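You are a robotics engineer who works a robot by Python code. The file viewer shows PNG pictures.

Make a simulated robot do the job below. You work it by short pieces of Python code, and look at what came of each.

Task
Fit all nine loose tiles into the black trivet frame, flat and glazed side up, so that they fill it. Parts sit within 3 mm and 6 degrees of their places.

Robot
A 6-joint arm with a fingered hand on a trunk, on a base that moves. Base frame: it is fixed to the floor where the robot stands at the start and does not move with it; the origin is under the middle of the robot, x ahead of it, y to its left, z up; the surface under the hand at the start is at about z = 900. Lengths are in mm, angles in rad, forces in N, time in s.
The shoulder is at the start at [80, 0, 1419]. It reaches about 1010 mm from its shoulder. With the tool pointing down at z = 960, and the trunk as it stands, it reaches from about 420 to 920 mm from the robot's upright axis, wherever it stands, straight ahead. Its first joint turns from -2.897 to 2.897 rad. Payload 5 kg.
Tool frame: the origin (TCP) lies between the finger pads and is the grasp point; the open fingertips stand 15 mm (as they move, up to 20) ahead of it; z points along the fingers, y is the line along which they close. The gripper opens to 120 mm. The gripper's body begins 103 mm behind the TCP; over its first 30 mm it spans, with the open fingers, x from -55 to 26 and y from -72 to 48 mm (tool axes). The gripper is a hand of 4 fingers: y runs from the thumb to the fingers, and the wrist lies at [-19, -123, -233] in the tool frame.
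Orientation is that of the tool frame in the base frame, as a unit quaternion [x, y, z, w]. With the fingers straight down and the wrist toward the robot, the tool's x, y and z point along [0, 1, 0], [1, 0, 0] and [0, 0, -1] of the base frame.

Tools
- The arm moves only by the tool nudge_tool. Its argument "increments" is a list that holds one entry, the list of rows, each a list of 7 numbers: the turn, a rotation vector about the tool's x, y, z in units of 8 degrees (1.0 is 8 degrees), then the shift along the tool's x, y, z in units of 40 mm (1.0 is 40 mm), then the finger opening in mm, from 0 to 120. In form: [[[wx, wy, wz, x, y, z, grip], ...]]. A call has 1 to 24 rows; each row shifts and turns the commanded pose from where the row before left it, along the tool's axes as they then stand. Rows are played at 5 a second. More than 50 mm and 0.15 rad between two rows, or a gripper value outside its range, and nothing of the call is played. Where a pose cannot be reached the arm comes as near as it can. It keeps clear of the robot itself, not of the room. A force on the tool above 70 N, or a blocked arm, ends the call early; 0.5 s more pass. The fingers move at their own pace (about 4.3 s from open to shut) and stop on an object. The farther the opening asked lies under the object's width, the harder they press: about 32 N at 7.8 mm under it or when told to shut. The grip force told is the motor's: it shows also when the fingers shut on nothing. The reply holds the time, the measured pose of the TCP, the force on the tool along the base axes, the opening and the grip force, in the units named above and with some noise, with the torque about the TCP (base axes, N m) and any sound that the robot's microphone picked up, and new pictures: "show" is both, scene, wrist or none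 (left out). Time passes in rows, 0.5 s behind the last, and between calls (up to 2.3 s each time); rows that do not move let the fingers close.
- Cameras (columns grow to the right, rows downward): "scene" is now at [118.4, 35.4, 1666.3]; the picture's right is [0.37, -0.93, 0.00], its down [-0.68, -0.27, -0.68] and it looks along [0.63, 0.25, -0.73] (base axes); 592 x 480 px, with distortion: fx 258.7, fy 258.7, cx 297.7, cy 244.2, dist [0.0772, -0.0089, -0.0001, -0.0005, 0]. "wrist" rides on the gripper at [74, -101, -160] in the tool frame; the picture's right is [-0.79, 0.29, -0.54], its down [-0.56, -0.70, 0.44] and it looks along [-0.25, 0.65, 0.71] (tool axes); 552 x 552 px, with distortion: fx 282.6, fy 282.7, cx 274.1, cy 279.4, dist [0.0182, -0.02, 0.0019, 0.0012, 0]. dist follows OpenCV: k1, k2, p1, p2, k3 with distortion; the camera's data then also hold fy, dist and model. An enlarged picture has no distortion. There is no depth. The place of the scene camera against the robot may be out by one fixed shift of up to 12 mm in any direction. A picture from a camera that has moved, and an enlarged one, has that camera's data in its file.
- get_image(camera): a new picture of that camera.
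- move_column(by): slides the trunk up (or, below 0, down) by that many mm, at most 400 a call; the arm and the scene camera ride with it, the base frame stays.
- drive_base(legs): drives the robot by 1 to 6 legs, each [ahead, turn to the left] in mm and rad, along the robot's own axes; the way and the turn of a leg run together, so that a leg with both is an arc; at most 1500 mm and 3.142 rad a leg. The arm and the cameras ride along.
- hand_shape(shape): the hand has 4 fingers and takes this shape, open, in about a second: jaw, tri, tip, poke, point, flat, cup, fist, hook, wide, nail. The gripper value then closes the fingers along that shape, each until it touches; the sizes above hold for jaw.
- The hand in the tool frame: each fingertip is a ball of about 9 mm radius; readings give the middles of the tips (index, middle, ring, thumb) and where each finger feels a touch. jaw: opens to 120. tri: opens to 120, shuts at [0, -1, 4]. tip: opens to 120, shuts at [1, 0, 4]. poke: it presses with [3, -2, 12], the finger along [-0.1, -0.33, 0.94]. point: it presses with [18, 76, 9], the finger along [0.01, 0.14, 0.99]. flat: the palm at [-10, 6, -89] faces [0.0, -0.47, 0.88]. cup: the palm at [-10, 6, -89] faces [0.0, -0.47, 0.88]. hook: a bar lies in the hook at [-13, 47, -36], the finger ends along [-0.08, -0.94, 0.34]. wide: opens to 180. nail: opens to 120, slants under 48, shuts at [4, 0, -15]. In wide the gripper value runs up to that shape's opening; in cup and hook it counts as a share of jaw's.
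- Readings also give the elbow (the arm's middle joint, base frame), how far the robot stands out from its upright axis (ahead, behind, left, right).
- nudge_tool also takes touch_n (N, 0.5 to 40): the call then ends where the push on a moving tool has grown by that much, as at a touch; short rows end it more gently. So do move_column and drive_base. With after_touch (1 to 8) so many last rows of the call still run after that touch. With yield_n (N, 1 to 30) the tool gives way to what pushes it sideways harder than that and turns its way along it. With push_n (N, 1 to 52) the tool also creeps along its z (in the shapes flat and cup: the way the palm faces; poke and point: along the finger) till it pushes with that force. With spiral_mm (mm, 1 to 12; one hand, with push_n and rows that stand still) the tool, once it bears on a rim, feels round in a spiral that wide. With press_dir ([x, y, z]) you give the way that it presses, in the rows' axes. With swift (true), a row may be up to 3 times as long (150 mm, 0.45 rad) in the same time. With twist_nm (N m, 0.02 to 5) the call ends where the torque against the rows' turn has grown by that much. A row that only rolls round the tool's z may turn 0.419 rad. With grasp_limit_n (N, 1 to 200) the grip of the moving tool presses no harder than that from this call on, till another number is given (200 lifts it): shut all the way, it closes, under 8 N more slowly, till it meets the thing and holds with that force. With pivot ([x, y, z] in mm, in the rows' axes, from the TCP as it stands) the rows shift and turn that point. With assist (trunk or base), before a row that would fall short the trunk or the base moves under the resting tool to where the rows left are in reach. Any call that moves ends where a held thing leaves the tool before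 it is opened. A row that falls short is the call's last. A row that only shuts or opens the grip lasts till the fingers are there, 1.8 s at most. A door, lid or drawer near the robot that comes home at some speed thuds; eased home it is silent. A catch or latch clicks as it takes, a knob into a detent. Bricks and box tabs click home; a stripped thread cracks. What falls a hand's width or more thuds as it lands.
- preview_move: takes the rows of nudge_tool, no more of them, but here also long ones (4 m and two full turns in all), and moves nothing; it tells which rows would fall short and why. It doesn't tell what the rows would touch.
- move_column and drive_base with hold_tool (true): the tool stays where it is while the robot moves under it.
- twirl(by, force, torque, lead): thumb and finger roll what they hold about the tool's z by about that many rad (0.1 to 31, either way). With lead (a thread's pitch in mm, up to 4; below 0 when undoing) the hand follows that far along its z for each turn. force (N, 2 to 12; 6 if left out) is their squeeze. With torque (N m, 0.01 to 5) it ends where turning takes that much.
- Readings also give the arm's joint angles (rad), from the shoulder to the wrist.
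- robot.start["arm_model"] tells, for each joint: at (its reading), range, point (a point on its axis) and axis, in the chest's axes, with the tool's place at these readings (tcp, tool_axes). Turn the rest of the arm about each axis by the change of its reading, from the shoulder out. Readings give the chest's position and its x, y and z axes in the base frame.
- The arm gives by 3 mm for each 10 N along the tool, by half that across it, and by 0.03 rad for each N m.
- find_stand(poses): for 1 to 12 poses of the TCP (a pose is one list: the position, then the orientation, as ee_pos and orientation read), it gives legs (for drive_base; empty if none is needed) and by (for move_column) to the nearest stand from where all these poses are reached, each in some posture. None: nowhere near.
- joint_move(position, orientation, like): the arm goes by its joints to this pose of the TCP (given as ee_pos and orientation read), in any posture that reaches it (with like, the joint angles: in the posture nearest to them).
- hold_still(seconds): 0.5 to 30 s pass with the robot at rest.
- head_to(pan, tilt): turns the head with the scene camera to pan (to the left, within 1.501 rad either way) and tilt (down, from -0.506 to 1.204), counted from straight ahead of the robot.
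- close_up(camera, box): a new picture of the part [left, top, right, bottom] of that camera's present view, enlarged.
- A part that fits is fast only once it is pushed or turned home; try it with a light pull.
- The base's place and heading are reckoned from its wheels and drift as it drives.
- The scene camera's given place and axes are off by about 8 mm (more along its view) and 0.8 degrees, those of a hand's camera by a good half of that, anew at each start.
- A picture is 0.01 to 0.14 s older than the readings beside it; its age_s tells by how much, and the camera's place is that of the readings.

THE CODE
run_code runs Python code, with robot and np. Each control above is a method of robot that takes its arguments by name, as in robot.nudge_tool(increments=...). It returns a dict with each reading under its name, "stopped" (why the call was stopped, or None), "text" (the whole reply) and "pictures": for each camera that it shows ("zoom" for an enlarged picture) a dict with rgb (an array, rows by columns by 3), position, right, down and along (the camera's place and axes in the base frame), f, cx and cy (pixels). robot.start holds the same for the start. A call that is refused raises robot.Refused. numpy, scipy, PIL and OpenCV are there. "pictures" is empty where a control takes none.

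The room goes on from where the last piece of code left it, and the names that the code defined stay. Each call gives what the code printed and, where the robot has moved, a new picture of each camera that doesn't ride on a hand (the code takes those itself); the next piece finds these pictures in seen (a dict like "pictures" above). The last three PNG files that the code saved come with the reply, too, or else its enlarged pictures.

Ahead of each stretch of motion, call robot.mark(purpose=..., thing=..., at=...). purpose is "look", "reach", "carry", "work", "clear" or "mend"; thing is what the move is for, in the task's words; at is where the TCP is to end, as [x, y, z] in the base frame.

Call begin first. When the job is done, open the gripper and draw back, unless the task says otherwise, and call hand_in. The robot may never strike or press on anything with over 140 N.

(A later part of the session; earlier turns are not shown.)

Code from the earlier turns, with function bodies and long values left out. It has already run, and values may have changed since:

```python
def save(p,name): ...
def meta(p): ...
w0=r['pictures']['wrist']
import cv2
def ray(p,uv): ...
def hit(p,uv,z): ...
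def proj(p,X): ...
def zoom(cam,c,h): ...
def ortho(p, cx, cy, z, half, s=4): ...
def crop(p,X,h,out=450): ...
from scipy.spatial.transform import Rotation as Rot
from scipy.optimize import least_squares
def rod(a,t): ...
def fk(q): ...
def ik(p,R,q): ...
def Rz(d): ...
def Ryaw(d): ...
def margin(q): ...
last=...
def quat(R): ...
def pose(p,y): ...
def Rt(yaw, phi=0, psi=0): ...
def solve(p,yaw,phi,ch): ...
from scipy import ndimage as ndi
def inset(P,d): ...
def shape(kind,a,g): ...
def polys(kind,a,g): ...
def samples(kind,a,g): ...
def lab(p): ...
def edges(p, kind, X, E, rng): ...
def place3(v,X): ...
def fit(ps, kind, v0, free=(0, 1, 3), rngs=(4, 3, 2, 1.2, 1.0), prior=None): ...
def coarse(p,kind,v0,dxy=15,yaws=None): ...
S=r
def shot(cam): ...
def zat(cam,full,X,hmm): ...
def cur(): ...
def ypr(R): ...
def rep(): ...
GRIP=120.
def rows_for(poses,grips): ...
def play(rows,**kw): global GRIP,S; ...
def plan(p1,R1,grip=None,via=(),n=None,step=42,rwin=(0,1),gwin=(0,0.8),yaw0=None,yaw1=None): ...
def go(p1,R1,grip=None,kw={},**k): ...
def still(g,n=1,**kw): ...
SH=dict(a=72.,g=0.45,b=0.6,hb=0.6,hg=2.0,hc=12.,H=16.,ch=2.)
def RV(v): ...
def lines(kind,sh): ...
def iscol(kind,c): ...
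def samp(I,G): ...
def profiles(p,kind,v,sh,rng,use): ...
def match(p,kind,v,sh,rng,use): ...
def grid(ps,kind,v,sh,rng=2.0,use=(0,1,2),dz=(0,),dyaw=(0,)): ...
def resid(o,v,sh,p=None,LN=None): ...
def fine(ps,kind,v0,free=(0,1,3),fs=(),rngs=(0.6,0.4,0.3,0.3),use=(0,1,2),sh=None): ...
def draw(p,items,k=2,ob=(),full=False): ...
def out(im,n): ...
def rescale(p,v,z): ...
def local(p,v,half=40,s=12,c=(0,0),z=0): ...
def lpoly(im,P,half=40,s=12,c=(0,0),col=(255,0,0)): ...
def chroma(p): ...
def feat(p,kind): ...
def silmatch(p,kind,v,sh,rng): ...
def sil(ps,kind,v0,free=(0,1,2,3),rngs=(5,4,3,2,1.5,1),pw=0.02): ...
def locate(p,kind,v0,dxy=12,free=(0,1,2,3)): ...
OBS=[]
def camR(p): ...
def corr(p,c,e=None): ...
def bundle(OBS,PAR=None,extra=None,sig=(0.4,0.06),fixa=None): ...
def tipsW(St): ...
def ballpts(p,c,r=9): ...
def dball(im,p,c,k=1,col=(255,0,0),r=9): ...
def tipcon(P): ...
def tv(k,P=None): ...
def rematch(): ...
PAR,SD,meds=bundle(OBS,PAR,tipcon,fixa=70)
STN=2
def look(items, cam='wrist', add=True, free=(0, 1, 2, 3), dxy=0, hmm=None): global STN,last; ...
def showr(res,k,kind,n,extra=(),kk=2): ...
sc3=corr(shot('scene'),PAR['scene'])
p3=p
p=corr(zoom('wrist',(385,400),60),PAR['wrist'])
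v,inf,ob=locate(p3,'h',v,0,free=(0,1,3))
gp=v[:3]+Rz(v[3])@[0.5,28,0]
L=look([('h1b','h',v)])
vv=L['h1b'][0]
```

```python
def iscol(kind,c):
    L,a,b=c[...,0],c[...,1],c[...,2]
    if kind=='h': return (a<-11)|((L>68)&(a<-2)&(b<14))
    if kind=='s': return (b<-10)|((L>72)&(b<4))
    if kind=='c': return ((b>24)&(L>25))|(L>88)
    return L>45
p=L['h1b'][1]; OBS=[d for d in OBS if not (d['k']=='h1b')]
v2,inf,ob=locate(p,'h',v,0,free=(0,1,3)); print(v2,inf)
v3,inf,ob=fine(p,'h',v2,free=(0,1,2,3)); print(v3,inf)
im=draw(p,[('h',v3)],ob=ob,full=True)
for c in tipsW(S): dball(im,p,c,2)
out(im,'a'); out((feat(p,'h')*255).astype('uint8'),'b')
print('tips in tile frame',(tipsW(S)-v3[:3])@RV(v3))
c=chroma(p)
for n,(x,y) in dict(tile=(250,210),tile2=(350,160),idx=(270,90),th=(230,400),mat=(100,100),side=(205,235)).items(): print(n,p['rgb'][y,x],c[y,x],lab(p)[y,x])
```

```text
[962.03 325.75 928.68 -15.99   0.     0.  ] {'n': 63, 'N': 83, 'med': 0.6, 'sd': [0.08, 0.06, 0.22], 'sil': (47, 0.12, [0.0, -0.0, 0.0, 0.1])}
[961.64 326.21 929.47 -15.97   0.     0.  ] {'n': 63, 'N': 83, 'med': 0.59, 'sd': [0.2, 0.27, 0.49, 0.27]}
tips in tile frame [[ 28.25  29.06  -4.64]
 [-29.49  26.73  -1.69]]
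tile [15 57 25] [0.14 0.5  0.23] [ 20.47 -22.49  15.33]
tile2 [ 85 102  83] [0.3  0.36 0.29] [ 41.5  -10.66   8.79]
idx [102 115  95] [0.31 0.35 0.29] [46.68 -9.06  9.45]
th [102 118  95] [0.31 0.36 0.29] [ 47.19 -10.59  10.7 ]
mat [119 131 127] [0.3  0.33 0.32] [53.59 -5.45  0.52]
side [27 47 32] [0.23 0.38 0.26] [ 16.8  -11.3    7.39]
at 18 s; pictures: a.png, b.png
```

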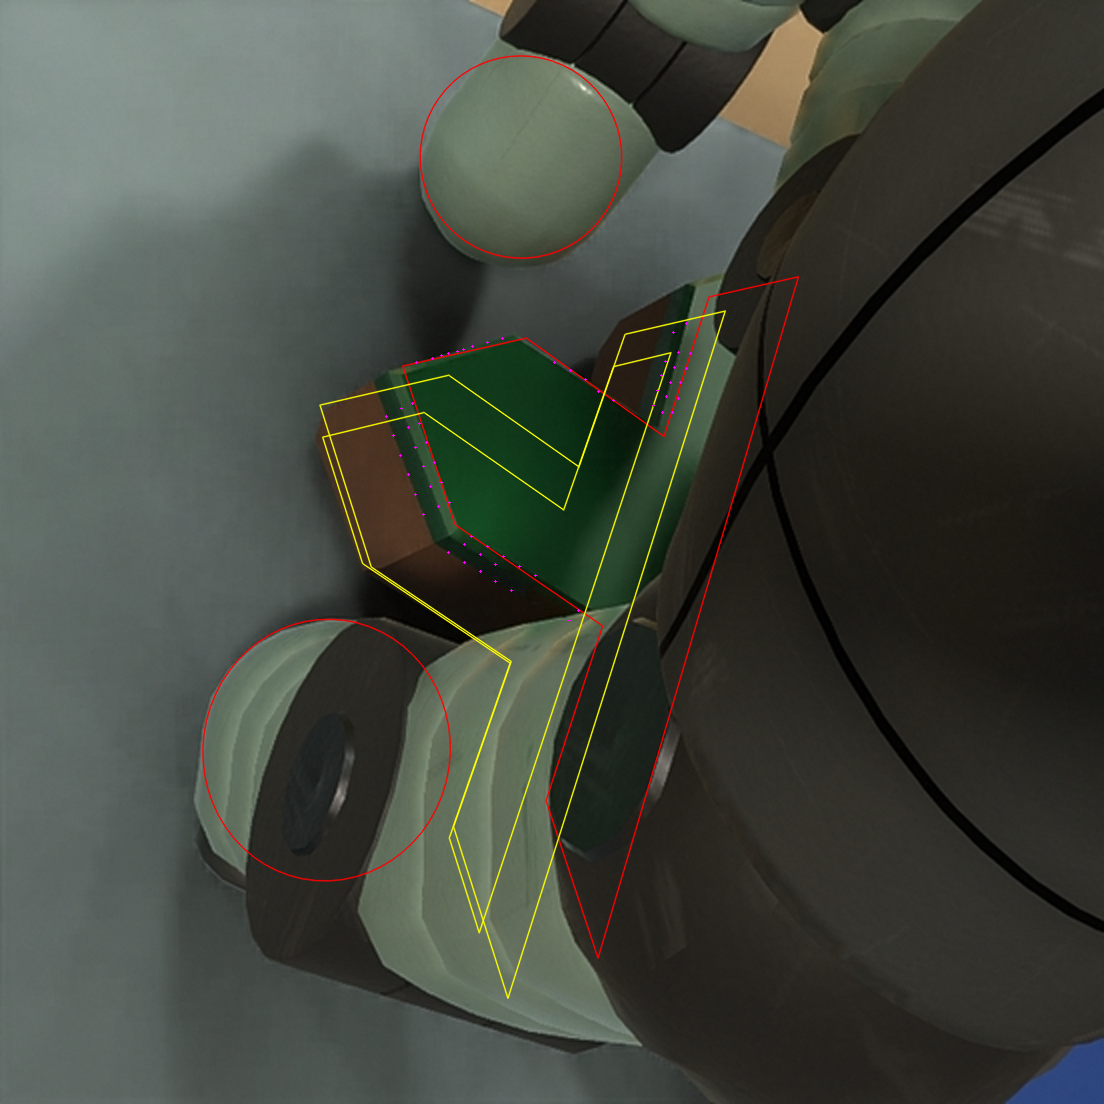

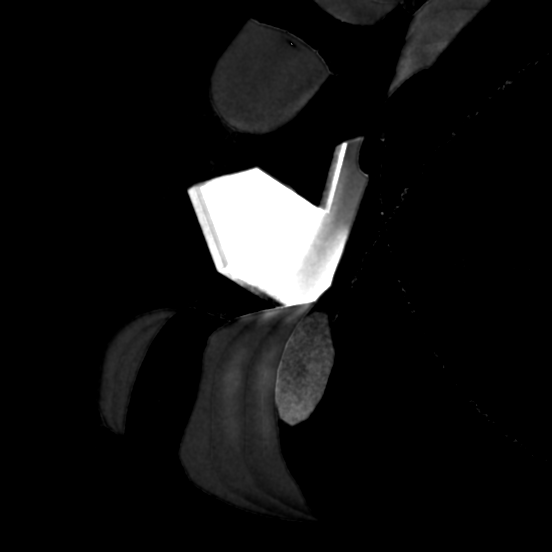

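```python
HM=np.zeros((552,552),'uint8')
cv2.fillPoly(HM,[np.array([(552,218),(440,196),(372,188),(340,212),(305,255),(300,285),(308,330),(295,365),(287,390),(298,416),(335,426),(380,405),(440,358),(470,410),(552,492)],'int32')],1)
def hidden(p,X):
    # True where the hand hides X in a wrist picture
    if p.get('cam')!='wrist': return np.zeros(len(X),bool)
    uv=proj(dict(w0,position=p['position'],right=p['right'],down=p['down'],along=p['along']),X).round().astype(int).clip(0,551); h=HM[uv[:,1],uv[:,0]]>0
    St=p['S']; R=Rot.from_quat(St['orientation']).as_matrix(); tw=tipsW(St); D=X-p['position']; Ln=np.linalg.norm(D,axis=1); D=D/Ln[:,None]
    base=np.array(St['ee_pos'])+R@[0,-38,-75]
    cs=[(tw[0]+R@[0.1,0.33,-0.94]*s,9.8+s*0.1) for s in (0,6,12,18)]+[(tw[1]+(base-tw[1])*s,10+min(s*25,4.5)) for s in np.linspace(0,0.8,9)]
    for c,r in cs:
        t=D@(c-p['position']); d=np.linalg.norm(p['position']+D*t[:,None]-c,axis=1); h|=(d<r)&(t-np.sqrt(np.maximum(0,r*r-d*d))<Ln)
    return h
def profiles(p,kind,v,sh,rng,use):
    LN,E,N=lines(kind,sh); R=RV(v); Lw=LN@R.T+v[:3]; Ew=E@R.T; Nw=N@R.T; up=R[:,2]
    V=p['position']-Lw[1]; V/=np.linalg.norm(V,axis=1)[:,None]; vn=(V*Nw).sum(1); vz=V@up
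    vis=np.array([vn>-9,(vn*sh['hb']+vz*sh['b'])>0.15*sh['b'],vn>0.12,vn>0.05,(vn*(sh['H']-sh['hc'])-vz*sh['ch'])>0.5])
    I=lab(p); H,W=I.shape[:2]
    if p.get('cam')!='wrist' or kind in 'Fq' or p.get('col'):
        ins=proj(p,Lw[0]-Nw*(1.0+rng*0.6)); vis&=iscol(kind,samp(I,ins[None])[0])[None]
    vis[[i for i in range(5) if i not in use]]=False
    li,si=np.nonzero(vis); X=Lw[li,si]
    if len(X)<3: return None
    uv=proj(p,X); ok=(uv>4).all(1)&(uv[:,0]<W-5)&(uv[:,1]<H-5)&~hidden(p,X)
    for kd,w in p.get('occ',[]):
        Rw=RV(w); o=(p['position']-w[:3])@Rw; Xl=(X-w[:3])@Rw
        for zz in (-0.8,-6,-12):
            Q=o+(Xl-o)*((zz-o[2])/(Xl[:,2]-o[2]))[:,None]; below=Xl[:,2]<zz-0.3
            for P in polys(kd,sh['a'],0.2):
                A=P[None]-Q[:,None,:2]; B=np.roll(A,-1,1); wn=np.arctan2(A[...,0]*B[...,1]-A[...,1]*B[...,0],(A*B).sum(2)).sum(1); ok&=~(below&(np.abs(wn)>3))
    li,si,X,uv=li[ok],si[ok],X[ok],uv[ok]
    if len(X)<3: return None
    t=proj(p,X+Ew[si])-uv; t/=np.linalg.norm(t,axis=1)[:,None]; n=np.stack([t[:,1],-t[:,0]],1)
    sc=p['f']/np.mean((X-p['position'])@p['along']); m=np.ceil(rng*sc*1.5+3); s=np.arange(-m,m+0.01,0.5)
    acc=sum(samp(I,uv[:,None]+n[:,None]*s[None,:,None]+t[:,None]*dt*sc) for dt in (-.75,-.45,-.15,.15,.45,.75))/6
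    g=np.zeros(acc.shape[:2]); g[:,1:-1]=np.linalg.norm(acc[:,2:]-acc[:,:-2],axis=2); g=ndi.gaussian_filter1d(g,0.8,axis=1)
    return dict(li=li,si=si,X=X,uv=uv,n=n,s=s,g=g,sc=sc)
def search(p,kind,v0,rng=3.,dz=(0,),dyaw=np.arange(-3,3.1,0.5),free=(0,1,2,3),top=4):
    v0=np.array(v0[:6],float); o=np.arange(-rng,rng+.01,0.12); DX,DY=[a.ravel() for a in np.meshgrid(o,o)]; C=[]
    for z in dz:
      for yw in dyaw:
        w=v0.copy(); d=v0[:3]-p['position']; w[:3]+=d/d[2]*z; w[3]+=yw; d=profiles(p,kind,w,SH,rng,(0,1,2))
        if d is None: continue
        jx=((proj(p,d['X']+[1,0,0])-d['uv'])*d['n']).sum(1); jy=((proj(p,d['X']+[0,1,0])-d['uv'])*d['n']).sum(1)
        idx=np.clip(np.round((jx[:,None]*DX+jy[:,None]*DY-d['s'][0])*2).astype(int),0,len(d['s'])-1)
        tot=np.take_along_axis(np.tanh(d['g']/3),idx,1).sum(0); j=tot.argmax(); w[0]+=DX[j]; w[1]+=DY[j]; C.append((tot[j],w))
    best=(-1,v0,dict(n=0,med=9),[])
    for _,w in sorted(C,key=lambda c:-c[0])[:top]:
        v,inf,ob=fine(p,kind,w,free,rngs=(0.4,0.3,0.3))
        if not ob: continue
        sco=np.exp(-(resid(ob[0],v,SH)/0.6)**2).sum()
        if sco>best[0]: inf['sco']=round(float(sco)); best=(sco,v,inf,ob)
    return best[1:]
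import time; t0=time.time()
v3,inf,ob=search(p,'h',v,4,dz=(-2,0,2)); print(v3,inf,time.time()-t0)
im=draw(p,[('h',v3)],ob=ob); out(im,'a'); print('tips in tile frame',(tipsW(S)-v3[:3])@RV(v3))
```

```text
[963.92 324.42 926.76 -13.13   0.     0.  ] {'n': 62, 'N': 66, 'med': 0.18, 'sd': [0.14, 0.19, 0.33, 0.15], 'sco': 53} 0.2543981075286865
tips in tile frame [[ 27.02  28.86  -1.93]
 [-30.76  29.39   1.02]]
at 18 s; pictures: a.png
```

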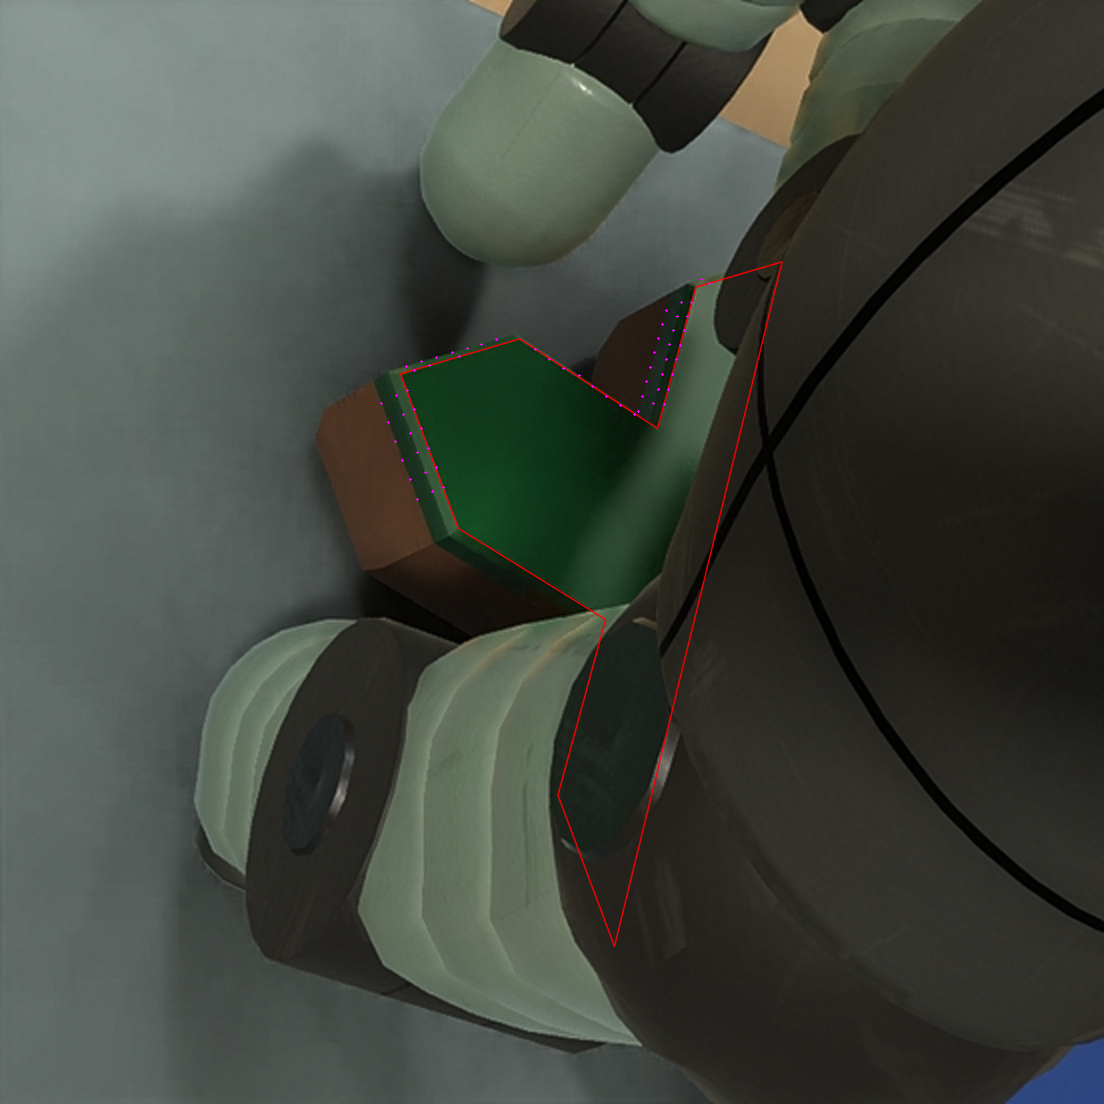

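```python
gp=v3[:3]+Rz(v3[3])@[0.5,21.5,-2]
robot.mark(purpose='reach',thing='half-cross tile',at=gp.tolist())
def rw(x=0,y=0,z=0,g=None,w=(0,0,0)): return [*[a/8 for a in w],x/40,y/40,z/40,float(GRIP if g is None else g)]
play([rw(-2.5,0.5,0.6)]*3+[rw(z=0.8)]*10,touch_n=2.0); print(S['text'])
def look(items,cam='wrist',add=True,free=(0,1,2,3),rng=3.,hmm=None,dz=(-2,0,2),occ=(),dyaw=np.arange(-3,3.1,0.5)):
    # items: (key, kind, guess); pictures only, nothing moves
    global STN,last
    STN+=1; full=shot(cam); fc=corr(full,PAR[cam]); zs=[zat(cam,fc,g[:3]+RV(g)@({'h':[0,12,0],'q':[12,12,0]}.get(kind,[0,0,0])),hmm or {'F':105,'q':30}.get(kind,42)) for k,kind,g in items]
    pos=np.mean([p['position'] for p in zs+[full]],0); R=Rot.from_matrix([camR(p) for p in zs+[full]]).mean().as_matrix(); res={'full':fc}
    for (k,kind,g),p in zip(items,zs):
        p['raw']=(pos,R); p=corr(p,PAR[cam]); p['occ']=[(kd,res[k2][0] if k2 in res else w) for k2,kd,w in items if k2!=k]+list(occ)
        v,inf,ob=search(p,kind,g,rng,dz=dz if 2 in free else (0,),free=free,dyaw=dyaw if kind!='F' else np.arange(-.6,.7,.2)); print(cam,STN,k,v,inf); res[k]=(v,p,ob)
        if add and ob and k!='held' and inf['n']>50 and inf['med']<0.45: OBS.append(dict(cam=cam,st=STN,k=k,o=ob[0],v=v))
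    last=res; return res
L=look([('h1b','h',v3)]); showr(L,'h1b','h','a')
vv=L['h1b'][0]; print('tips in tile frame',(tipsW(S)-vv[:3])@RV(vv))
```

```text
t 20.1 stop stopped in row 6: the force on the tool changed by as much as was asked; the commanded pose now lies on the row's line, as far along as the tool got p [969.9, 344.3, 927.7] ypr [-13.07   0.18   0.14] F [0.2, 0.7, 1.5] w 37.0 0.1 tips [0.2, 28.0, 5.2] [0.8, -29.8, 2.6] q [-0.038, 0.527, 0.0, 1.379, -0.159, -1.283, 0.257] ch [193.9, 334.6, 1418.0]
    {'touch': [[3.8, 31.8, 15.7], None, None, None], "joints allow a turn about the tool's z of": [1.396, -1.571], 'stopped in row 6': "the force on the tool changed by as much as was asked; the commanded pose now lies on the row's line, as far along as the tool got"}
t: 20.1
ee_pos: [969.9, 344.3, 927.7]
orientation: [0.783, 0.622, 0.0, -0.002]
wrist_force: [0.2, 0.7, 1.5]
torque: [-0.01, -0.05, 0.03]
grip_width: 37.0
gripper_force: 0.1
shape: tip
fingertips: [[0.2, 28.0, 5.2], [-10.4, -5.8, -55.4], [-32.4, -8.0, -66.1], [0.8, -29.8, 2.6]]
touch: [[3.8, 31.8, 15.7], -, -, -]
joint angles: [-0.038, 0.527, 0.0, 1.379, -0.159, -1.283, 0.257]
elbow: [513.8, 342.6, 1086.4]
joints allow a turn about the tool's z of: [1.396, -1.571]
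trunk travel left (down, up): [-698.0, 142.0]
robot x, y, heading: [193.5, 335.9, -0.01]
stands out: [835.0, 296.0, 338.0, 338.0]
chest position: [193.9, 334.6, 1418.0]
chest axes: [[1.0, -0.006, 0.0001], [0.006, 1.0, 0.0], [-0.0001, 0.0, 1.0]]
head pan, tilt: [0.382, 0.82]
stopped in row 6: the force on the tool changed by as much as was asked; the commanded pose now lies on the row's line, as far along as the tool got
wrist 5 h1b [963.51 324.77 928.37 -13.02   0.     0.  ] {'n': 84, 'N': 85, 'med': 0.25, 'sd': [0.1, 0.12, 0.2, 0.09], 'sco': 64}
tips in tile frame [[ 29.81  20.65  -5.95]
 [-27.98  21.3   -3.17]]
at 20 s; pictures: scene, a.png
```

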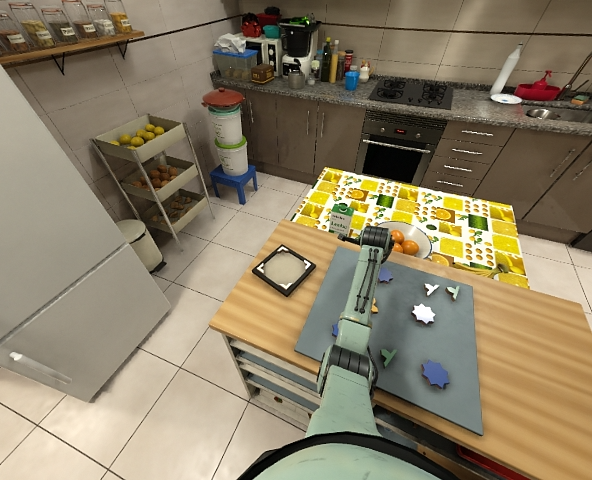

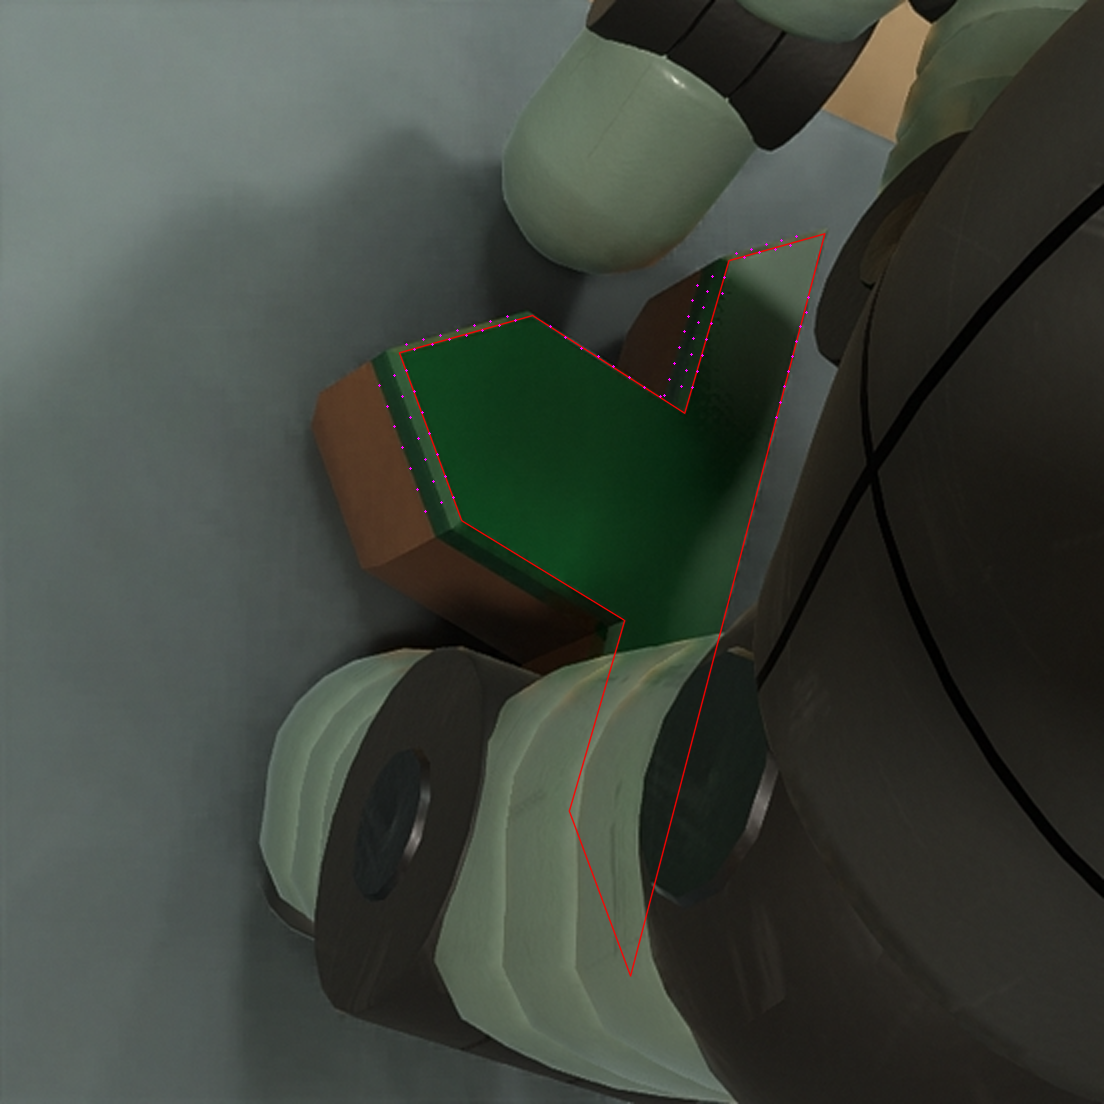

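```python
robot.mark(purpose='reach',thing='half-cross tile',at=[969.5,344.3,928.5])
play([rw(0,-0.6,-0.9,30),rw(g=24),rw(g=0),rw(g=0)],grasp_limit_n=10)
L=look([('held','h',vv)],free=(0,1,2,3,4,5)); showr(L,'held','h','a')
vv=L['held'][0]; print('tips in tile frame',(tipsW(S)-vv[:3])@RV(vv))
```

```text
t 21.8 stop None p [969.7, 344.3, 928.5] ypr [-13.07   0.34   0.12] F [-0.1, -0.7, -0.2] w 19.9 10.6 tips [1.7, 15.0, 4.5] [0.2, -19.0, 3.3] q [-0.038, 0.527, 0.0, 1.381, -0.159, -1.286, 0.257] ch [194.1, 334.7, 1418.1]
    {'mean force': [-0.18, -0.42, 0.35], 'touch': [[1.8, 7.6, 3.8], None, None, [-0.1, -11.3, 2.5]], "joints allow a turn about the tool's z of": [1.396, -1.571]}
wrist 6 held [964.63 325.01 931.16 -10.65   0.93   1.73] {'n': 59, 'N': 66, 'med': 0.06, 'sd': [0.44, 0.46, 0.74, 0.14, 0.4, 0.24], 'sco': 54}
tips in tile frame [[ 16.68  20.9   -6.92]
 [-17.37  20.84  -6.64]]
at 22 s; pictures: scene, a.png
```

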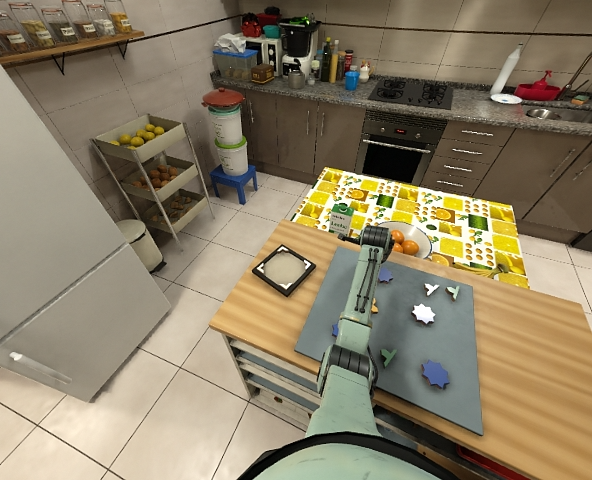

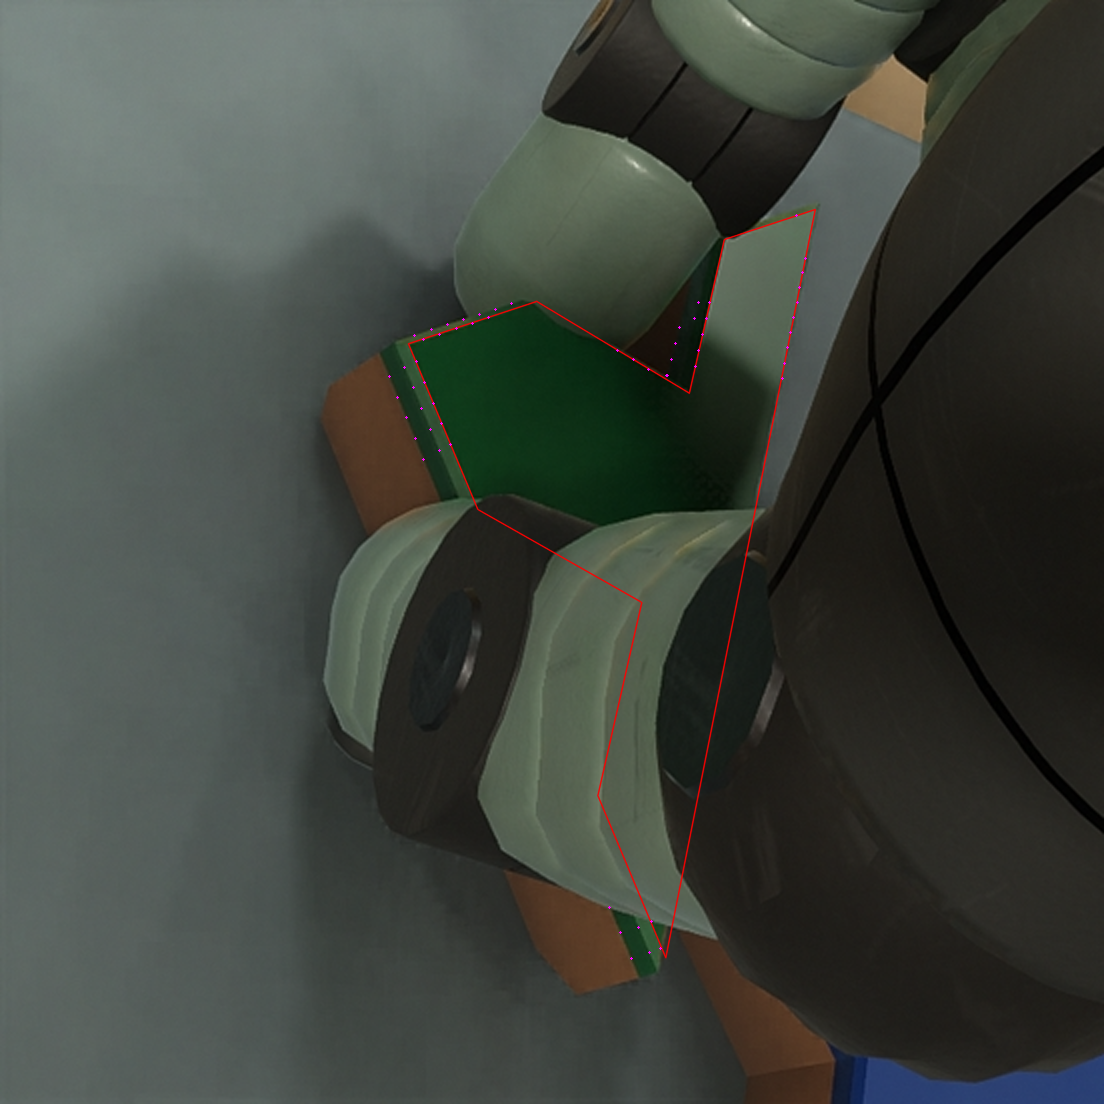

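```python
def inhand(v):
    p,R=cur(); return R.T@(v[:3]-p),R.T@RV(v)
def mkv(p,R):
    z=R[:,2]; ax=np.cross([0,0,1.],z); s=np.linalg.norm(ax); rv=ax*(np.arcsin(s)/s if s>1e-9 else 1); M=Rot.from_rotvec(rv).as_matrix().T@R
    return np.array([*p,np.degrees(np.arctan2(M[1,0],M[0,0])),*np.degrees(rv[:2])])
def heldv(H):
    p,R=cur(); return mkv(p+R@H[0],R@H[1])
def toolfor(vt,H):
    R=RV(vt)@H[1].T; return vt[:3]-R@H[0],R
def slot(F,x,y,yaw=0,dz=0): return mkv(F[:3]+RV(F)@[x,y,dz],RV(F)@Rz(yaw))
def rel(F,v): return mkv(RV(F).T@(v[:3]-F[:3]),RV(F).T@RV(v))
def lookF(F,items=(),cam='wrist',rng=4.,free=(0,1,2,3),hfree=(0,1,2,3,4,5),add=True,irng=3.):
    # frame by its corner pieces, then the items (key, kind, guess) in the same view
    global STN,last
    STN+=1; full=shot(cam); fc=corr(full,PAR[cam]); fc['cam']=cam; fc['S']=S; zs=[]
    if cam=='wrist':
        for sx,sy in ((1,1),(1,-1),(-1,1),(-1,-1)):
            c=slot(F,58*sx,58*sy)[:3]; uv=proj(fc,c)[0]
            if (uv>-10).all() and (uv<562).all() and not hidden(fc,np.array([slot(F,*q)[:3] for q in ((68*sx,68*sy),(68*sx,38*sy),(38*sx,68*sy))])).all(): zs.append(zat(cam,fc,c,32))
    else: zs=[zat(cam,fc,F,105)]
    zi=[zat(cam,fc,g[:3]+RV(g)@([0,12,0] if kind=='h' else [0,0,0]),42) if cam=='wrist' else dict(zs[0]) for k,kind,g in items]
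    al=zs+zi+[full]; pos=np.mean([p['position'] for p in al],0); R=Rot.from_matrix([camR(p) for p in al]).mean().as_matrix(); res={'full':fc}
    for p in al: p['raw']=(pos,R)
    zs=[dict(corr(p,PAR[cam]),occ=[(kd,g) for _,kd,g in items]) for p in zs]; best=(-1,)
    for p in zs:
        v,inf,ob=search(p,'F',F,rng,dz=(0,),dyaw=(0,),free=(0,1),top=1)
        if not ob: continue
        for dz in (-3,-1.5,0,1.5,3):
            w=v.copy(); d=ob[0]['p']; c=(lines('F',SH)[0][0][ob[0]['si']].mean(0))@RV(v).T+v[:3]-d['position']; w[:3]+=c/c[2]*dz
            w,inf,ob2=fine(zs,'F',w,free,rngs=(0.8,0.6,0.4,0.3)); sco=sum(np.exp(-(resid(o,w,SH)/0.6)**2).sum() for o in ob2)
            if sco>best[0]: best=(sco,w,inf,ob2)
            if 2 not in free: break
    sco,Fv,inf,ob=best; print(cam,STN,'F',Fv,inf,round(sco),[len(o['li']) for o in ob]); res['F']=(Fv,zs,ob)
    if add and inf['med']<0.5: OBS.extend(dict(cam=cam,st=STN,k='F',o=o,v=Fv) for o in ob if len(o['li'])>25)
    for (k,kind,g),p in zip(items,zi):
        p=corr(p,PAR[cam]); p['occ']=[(kd,res[k2][0] if k2 in res else w) for k2,kd,w in items if k2!=k]+[('F',Fv)]
        if k=='held': v,inf,ob=search(p,kind,g,irng,dz=(-1.5,0,1.5) if 2 in hfree else (0,),free=hfree)
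        else: r_=rel(F,g); v,inf,ob=search(p,kind,slot(Fv,r_[0],r_[1],r_[3],r_[2]),irng,free=(0,1,3))
        print('  ',k,'in frame',rel(Fv,v),inf); res[k]=(v,p,ob,kind)
    last=res; return res
def sheet(res,n='a',extra=()):
    Fv,zs,ob=res['F']; its=[(r[3],r[0]) for k,r in res.items() if k not in ('full','F')]+[('F',Fv)]+list(extra)
    ims=[draw(r[1],its,1,ob=r[2]) for k,r in res.items() if k not in ('full','F')]+[draw(p,its,1,ob=ob) for p in zs]
    ims=([draw(res['full'],[],1)]+ims)[:6]; ims+=[ims[0]*0]*(-len(ims)%3)
    out(np.vstack([np.hstack(ims[i:i+3]) for i in range(0,len(ims),3)]),n)
H=inhand(vv); F=tv('F'); vt=slot(F,0,-70,0); pt,Rt_=toolfor(vt,H); print(pt,ypr(Rt_))
robot.mark(purpose='carry',thing='half-cross tile',at=pt.tolist())
p0=cur()[0]
go(pt+[0,0,24],Rt_,via=[p0+[0,0,55],pt+[0,0,60]],step=36)
L=lookF(F,[('held','h',heldv(H))]); sheet(L); print(heldv(H),L['held'][0])
```

```text
[828.48 573.78 922.79] [-19.82  -1.56  -0.39]
t 24.4 stop None p [827.5, 575.2, 944.7] ypr [-19.47  -1.68  -0.21] F [-0.9, 0.0, -0.9] w 18.7 10.4 tips [1.7, 15.0, 4.5] [-0.5, -18.3, 2.1] q [-0.565, 0.363, 0.0, 1.691, -0.513, -1.592, 0.764] ch [194.2, 334.7, 1418.1]
    {'touch': [[1.6, 8.7, 4.3], None, None, [2.2, -11.5, 2.9]], "joints allow a turn about the tool's z of": [0.873, -3.316]}
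wrist 7 F [841.27 622.3  924.55 -17.26   0.     0.  ] {'n': 493, 'N': 515, 'med': 0.35, 'sd': [0.01, 0.01, 0.02, 0.01]} 320 [141, 40, 163, 149]
   held in frame [  0.03 -71.5   20.64   0.38   0.67  -0.81] {'n': 71, 'N': 80, 'med': 0.12, 'sd': [0.19, 0.24, 0.33, 0.07, 0.2, 0.13], 'sco': 63}
[820.22 556.64 947.46 -17.05   0.13  -0.18] [820.08 554.   945.19 -16.88   0.4   -0.97]
at 24 s; pictures: scene, a.png
```

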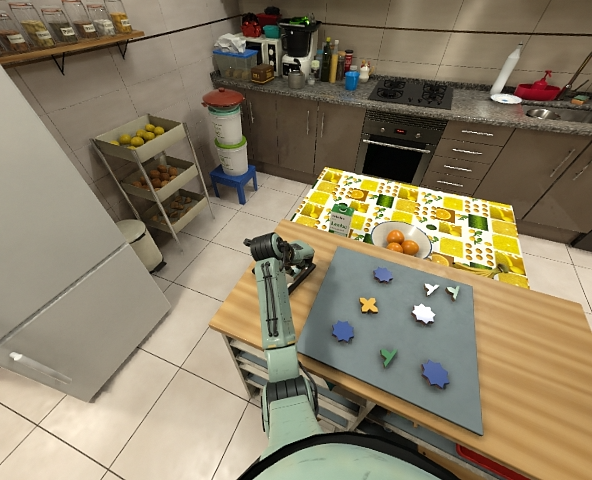

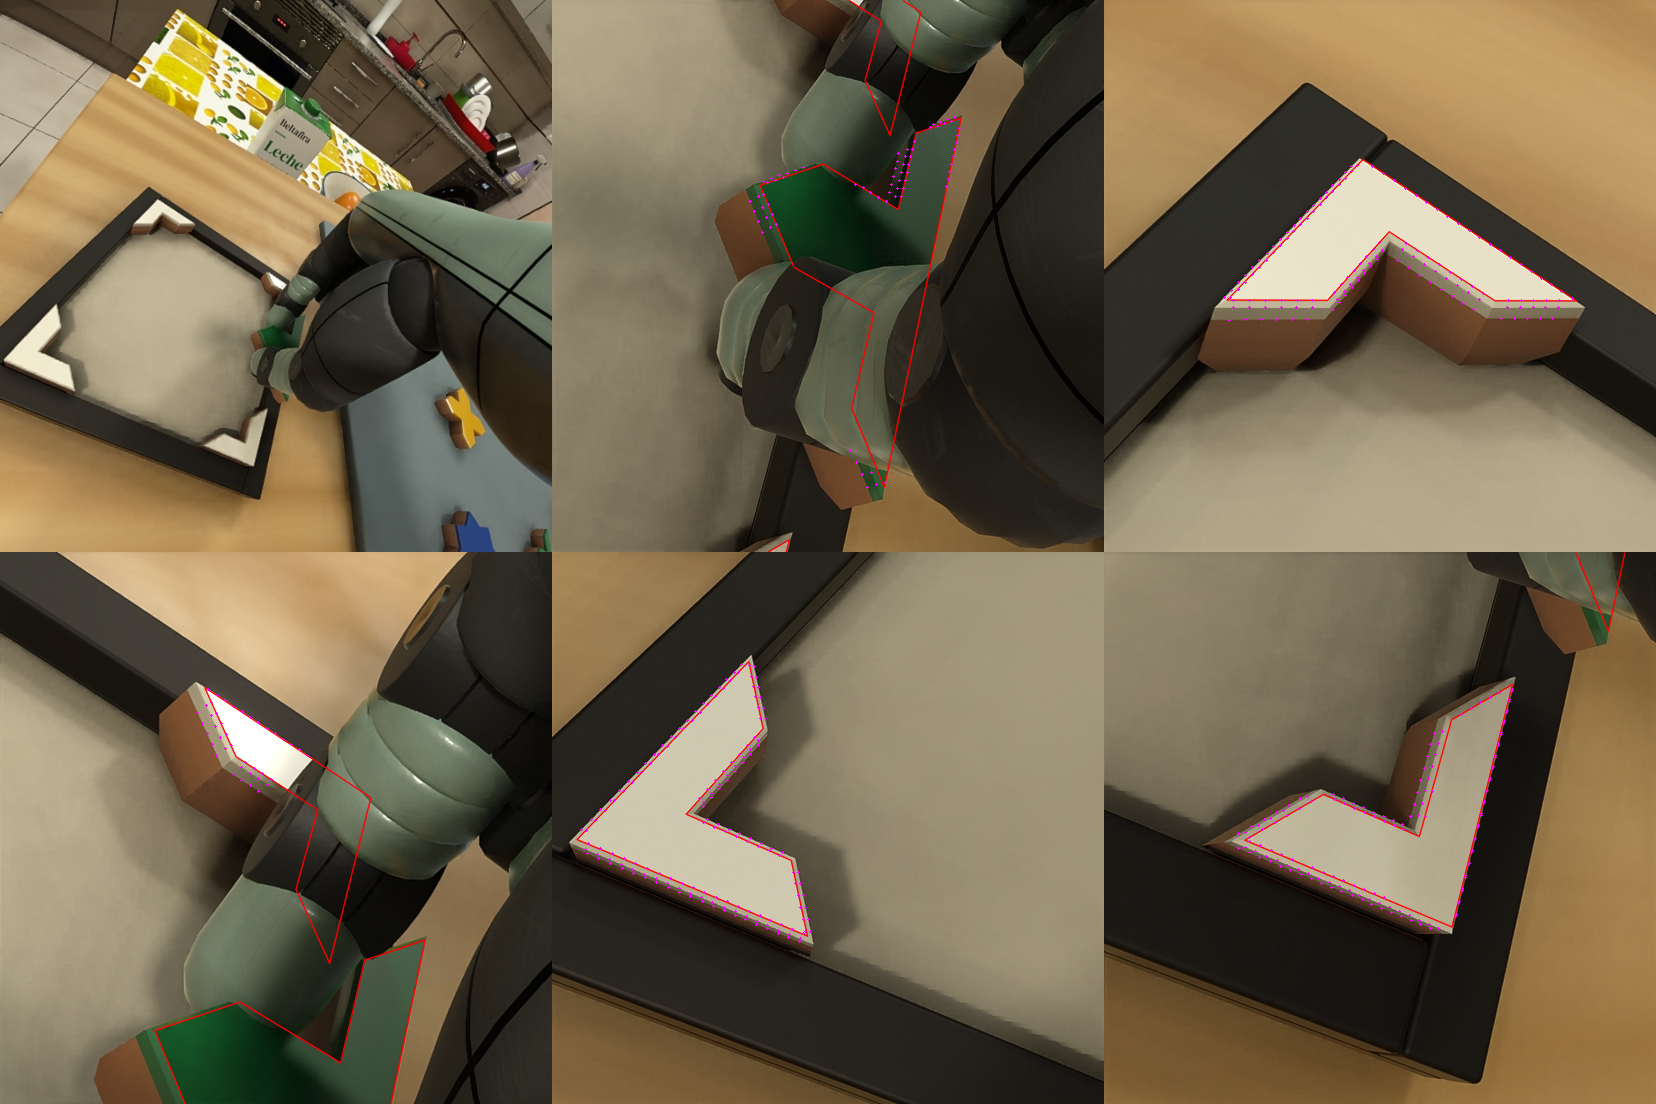

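```python
Fv,zs,ob=L['F']
print(fine(zs,'F',Fv,free=(0,1,2,3,4,5))[:2])
print(fine(zs,'F',Fv,free=(0,1,2,3,4,5),fs=('g','b','hb','hg'))[:2])
s=least_squares(lambda x:np.r_[proj(zs[0],slot(Fv,x[0],x[0],0,x[1])[:3])[0]-[202,82],proj(zs[3],slot(Fv,-x[0],-x[0],0,x[1])[:3])[0]-[377,531]],[82,-8]); print(s.x,s.fun)
ims=[]
for p in (zs[0],zs[2],zs[3],zs[1]):
    im=(255*(draw(p,[],1)/255.)**0.55).astype('uint8')
    for h,z,c in ((70.5,s.x[1],(255,0,0)),(70.5,-16,(0,255,255))):
        uv=proj(p,[slot(Fv,a*h,b*h,0,z)[:3] for a,b in ((1,1),(1,-1),(-1,-1),(-1,1))]); cv2.polylines(im,[np.round(uv*16).astype('int32')],True,c,1,cv2.LINE_AA,shift=4)
    ims.append(im)
out(np.vstack([np.hstack(ims[:2]),np.hstack(ims[2:])]),'a')
def cons(P): return tipcon(P)+[(P['z'][0]-928.0)/0.4]
L2=look([('c','c',tv('c')),('held','h',L['held'][0])]); 
PAR,SD,meds=bundle(OBS,PAR,cons,fixa=70)
for k in PAR:
    if isinstance(k,str): print(k,PAR[k],SD[k])
print(meds)
```

```text
(array([841.27, 622.33, 924.61, -17.29,  -0.1 ,   0.07]), {'n': 488, 'N': 510, 'med': 0.29, 'sd': [0.01, 0.01, 0.02, 0.01, 0.02, 0.01]})
(array([841.31, 622.34, 924.57, -17.29,  -0.11,   0.05]), {'n': 492, 'N': 508, 'med': 0.08, 'sd': [0.01, 0.01, 0.02, 0.0, 0.02, 0.01, 0.01, 0.01, 0.02, 0.02], 'g': 0.45, 'b': 0.63, 'hb': 0.74, 'hg': 3.05})
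[82.74 -7.56] [ 0.29 -1.36 -1.88 -0.22]
wrist 8 c [797.76 312.22 928.52 -24.13   0.     0.  ] {'n': 196, 'N': 200, 'med': 0.17, 'sd': [0.03, 0.23, 0.11, 0.04], 'sco': 171}
wrist 8 held [820.1  553.99 945.17 -16.9    0.4   -0.97] {'n': 71, 'N': 80, 'med': 0.12, 'sd': [0.09, 0.12, 0.18, 0.05], 'sco': 62}
wrist [-0.19  0.96  5.14 -0.13 -0.03  0.48] [0.75 0.68 0.78 0.07 0.06 0.09]
scene [-3.05  1.15  9.21  0.09  0.68 -0.28] [1.81 0.93 0.79 0.05 0.09 0.1 ]
sh [70.    0.48  0.57  0.78  3.04] [0.   0.01 0.01 0.02 0.02]
z [928.] [0.39]
zF [924.85] [0.51]
drift [-14.26  -2.71  -0.47] [0.98 0.67 0.05]
h1 [942.23 390.06 -14.27] [0.85 0.83 0.13]
s1 [936.29 286.71  -6.69] [0.95 0.84 0.13]
h2 [931.19 124.31 -31.44] [1.18 0.85 0.14]
h3 [950.89  54.35 -13.61] [1.29 0.84 0.14]
s2 [831.5  151.32  14.8 ] [1.14 0.91 0.13]
s4 [664.46 116.93 -17.58] [1.2  1.11 0.13]
c [797.82 311.54 -24.22] [0.93 0.94 0.13]
s3 [684.19 365.74  -7.6 ] [0.91 1.09 0.42]
h4 [657.45 224.47 -23.51] [1.05 1.11 0.25]
F [841.78 622.36 -17.3 ] [0.8  0.9  0.13]
h1b [963.68 324.71 -13.05] [0.91 0.96 0.19]
[0.09 0.13 0.1  0.18 0.14 0.23 2.23 0.22 0.18 0.16 0.2  0.13 0.1  0.1  0.1  0.37 0.26 0.21 0.31 0.36 0.18 0.14 0.12 0.22 0.46 0.39 0.43 0.13 0.39 0.24 0.24
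 0.39 0.12 0.24 0.11 0.22 0.42 0.19 0.21 0.14 0.23 0.18 0.1 ]
at 24 s; pictures: a.png
```

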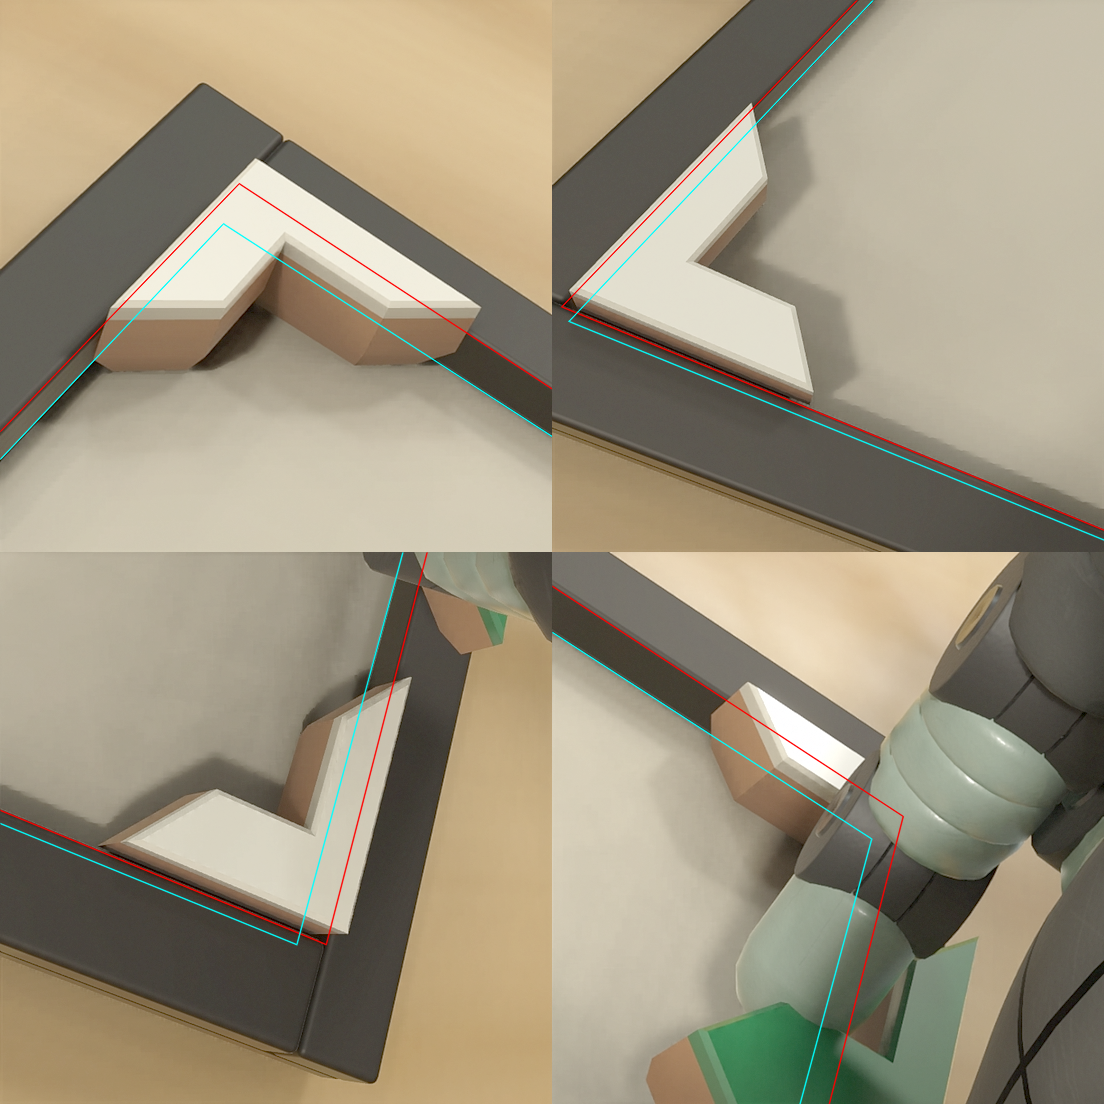

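```python
SH.update(g=0.46,b=0.62,hb=0.76,hg=3.05)
OBS=[d for d,m in zip(OBS,meds) if m<0.6]
def lower(L,x,y,yaw,dz,n=None,touch=3,level=True,up=10):
    global H
    Fv=L['F'][0]; hv=L['held'][0]; H=inhand(hv); vt=slot(Fv,x,y,yaw,dz)
    if not level: vt[4:]=hv[4:]
    pt,R=toolfor(vt,H); p0=cur()[0]; print('aim',pt,ypr(R))
    go(pt,R,via=[np.r_[pt[:2],min(p0[2]-1,pt[2]+up+6)]] if p0[2]-pt[2]>8 else (),n=n,kw=dict(touch_n=touch) if touch else {})
lower(L,0,-69.6,0,3,n=6)
L=lookF(Fv,[('held','h',heldv(H))],rng=2); sheet(L); print(heldv(H),L['held'][0])
```

```text
aim [828.16 576.97 926.79] [-19.84  -0.9   -0.91]
t 25.9 stop None p [827.9, 576.2, 928.6] ypr [-19.95  -0.9   -0.91] F [0.0, 0.0, 0.5] w 19.3 10.3 tips [1.7, 15.0, 4.5] [1.7, -18.1, 2.8] q [-0.567, 0.368, 0.0, 1.635, -0.513, -1.569, 0.789] ch [194.1, 334.8, 1418.1]
    {'touch': [[3.1, 9.3, 4.3], None, None, [2.1, -11.0, 3.1]], "joints allow a turn about the tool's z of": [1.047, -2.967]}
wrist 9 F [841.59 621.47 924.21 -17.31   0.     0.  ] {'n': 494, 'N': 526, 'med': 0.11, 'sd': [0.01, 0.01, 0.01, 0.0]} 446 [141, 30, 164, 159]
   held in frame [ -0.29 -68.19   3.45  -3.66   0.35   0.22] {'n': 74, 'N': 83, 'med': 0.08, 'sd': [0.13, 0.19, 0.25, 0.08, 0.17, 0.14], 'sco': 62}
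[820.31 555.07 929.37 -17.37  -0.    -0.  ] [821.02 556.45 927.66 -20.97   0.4    0.11]
at 26 s; pictures: scene, a.png
```

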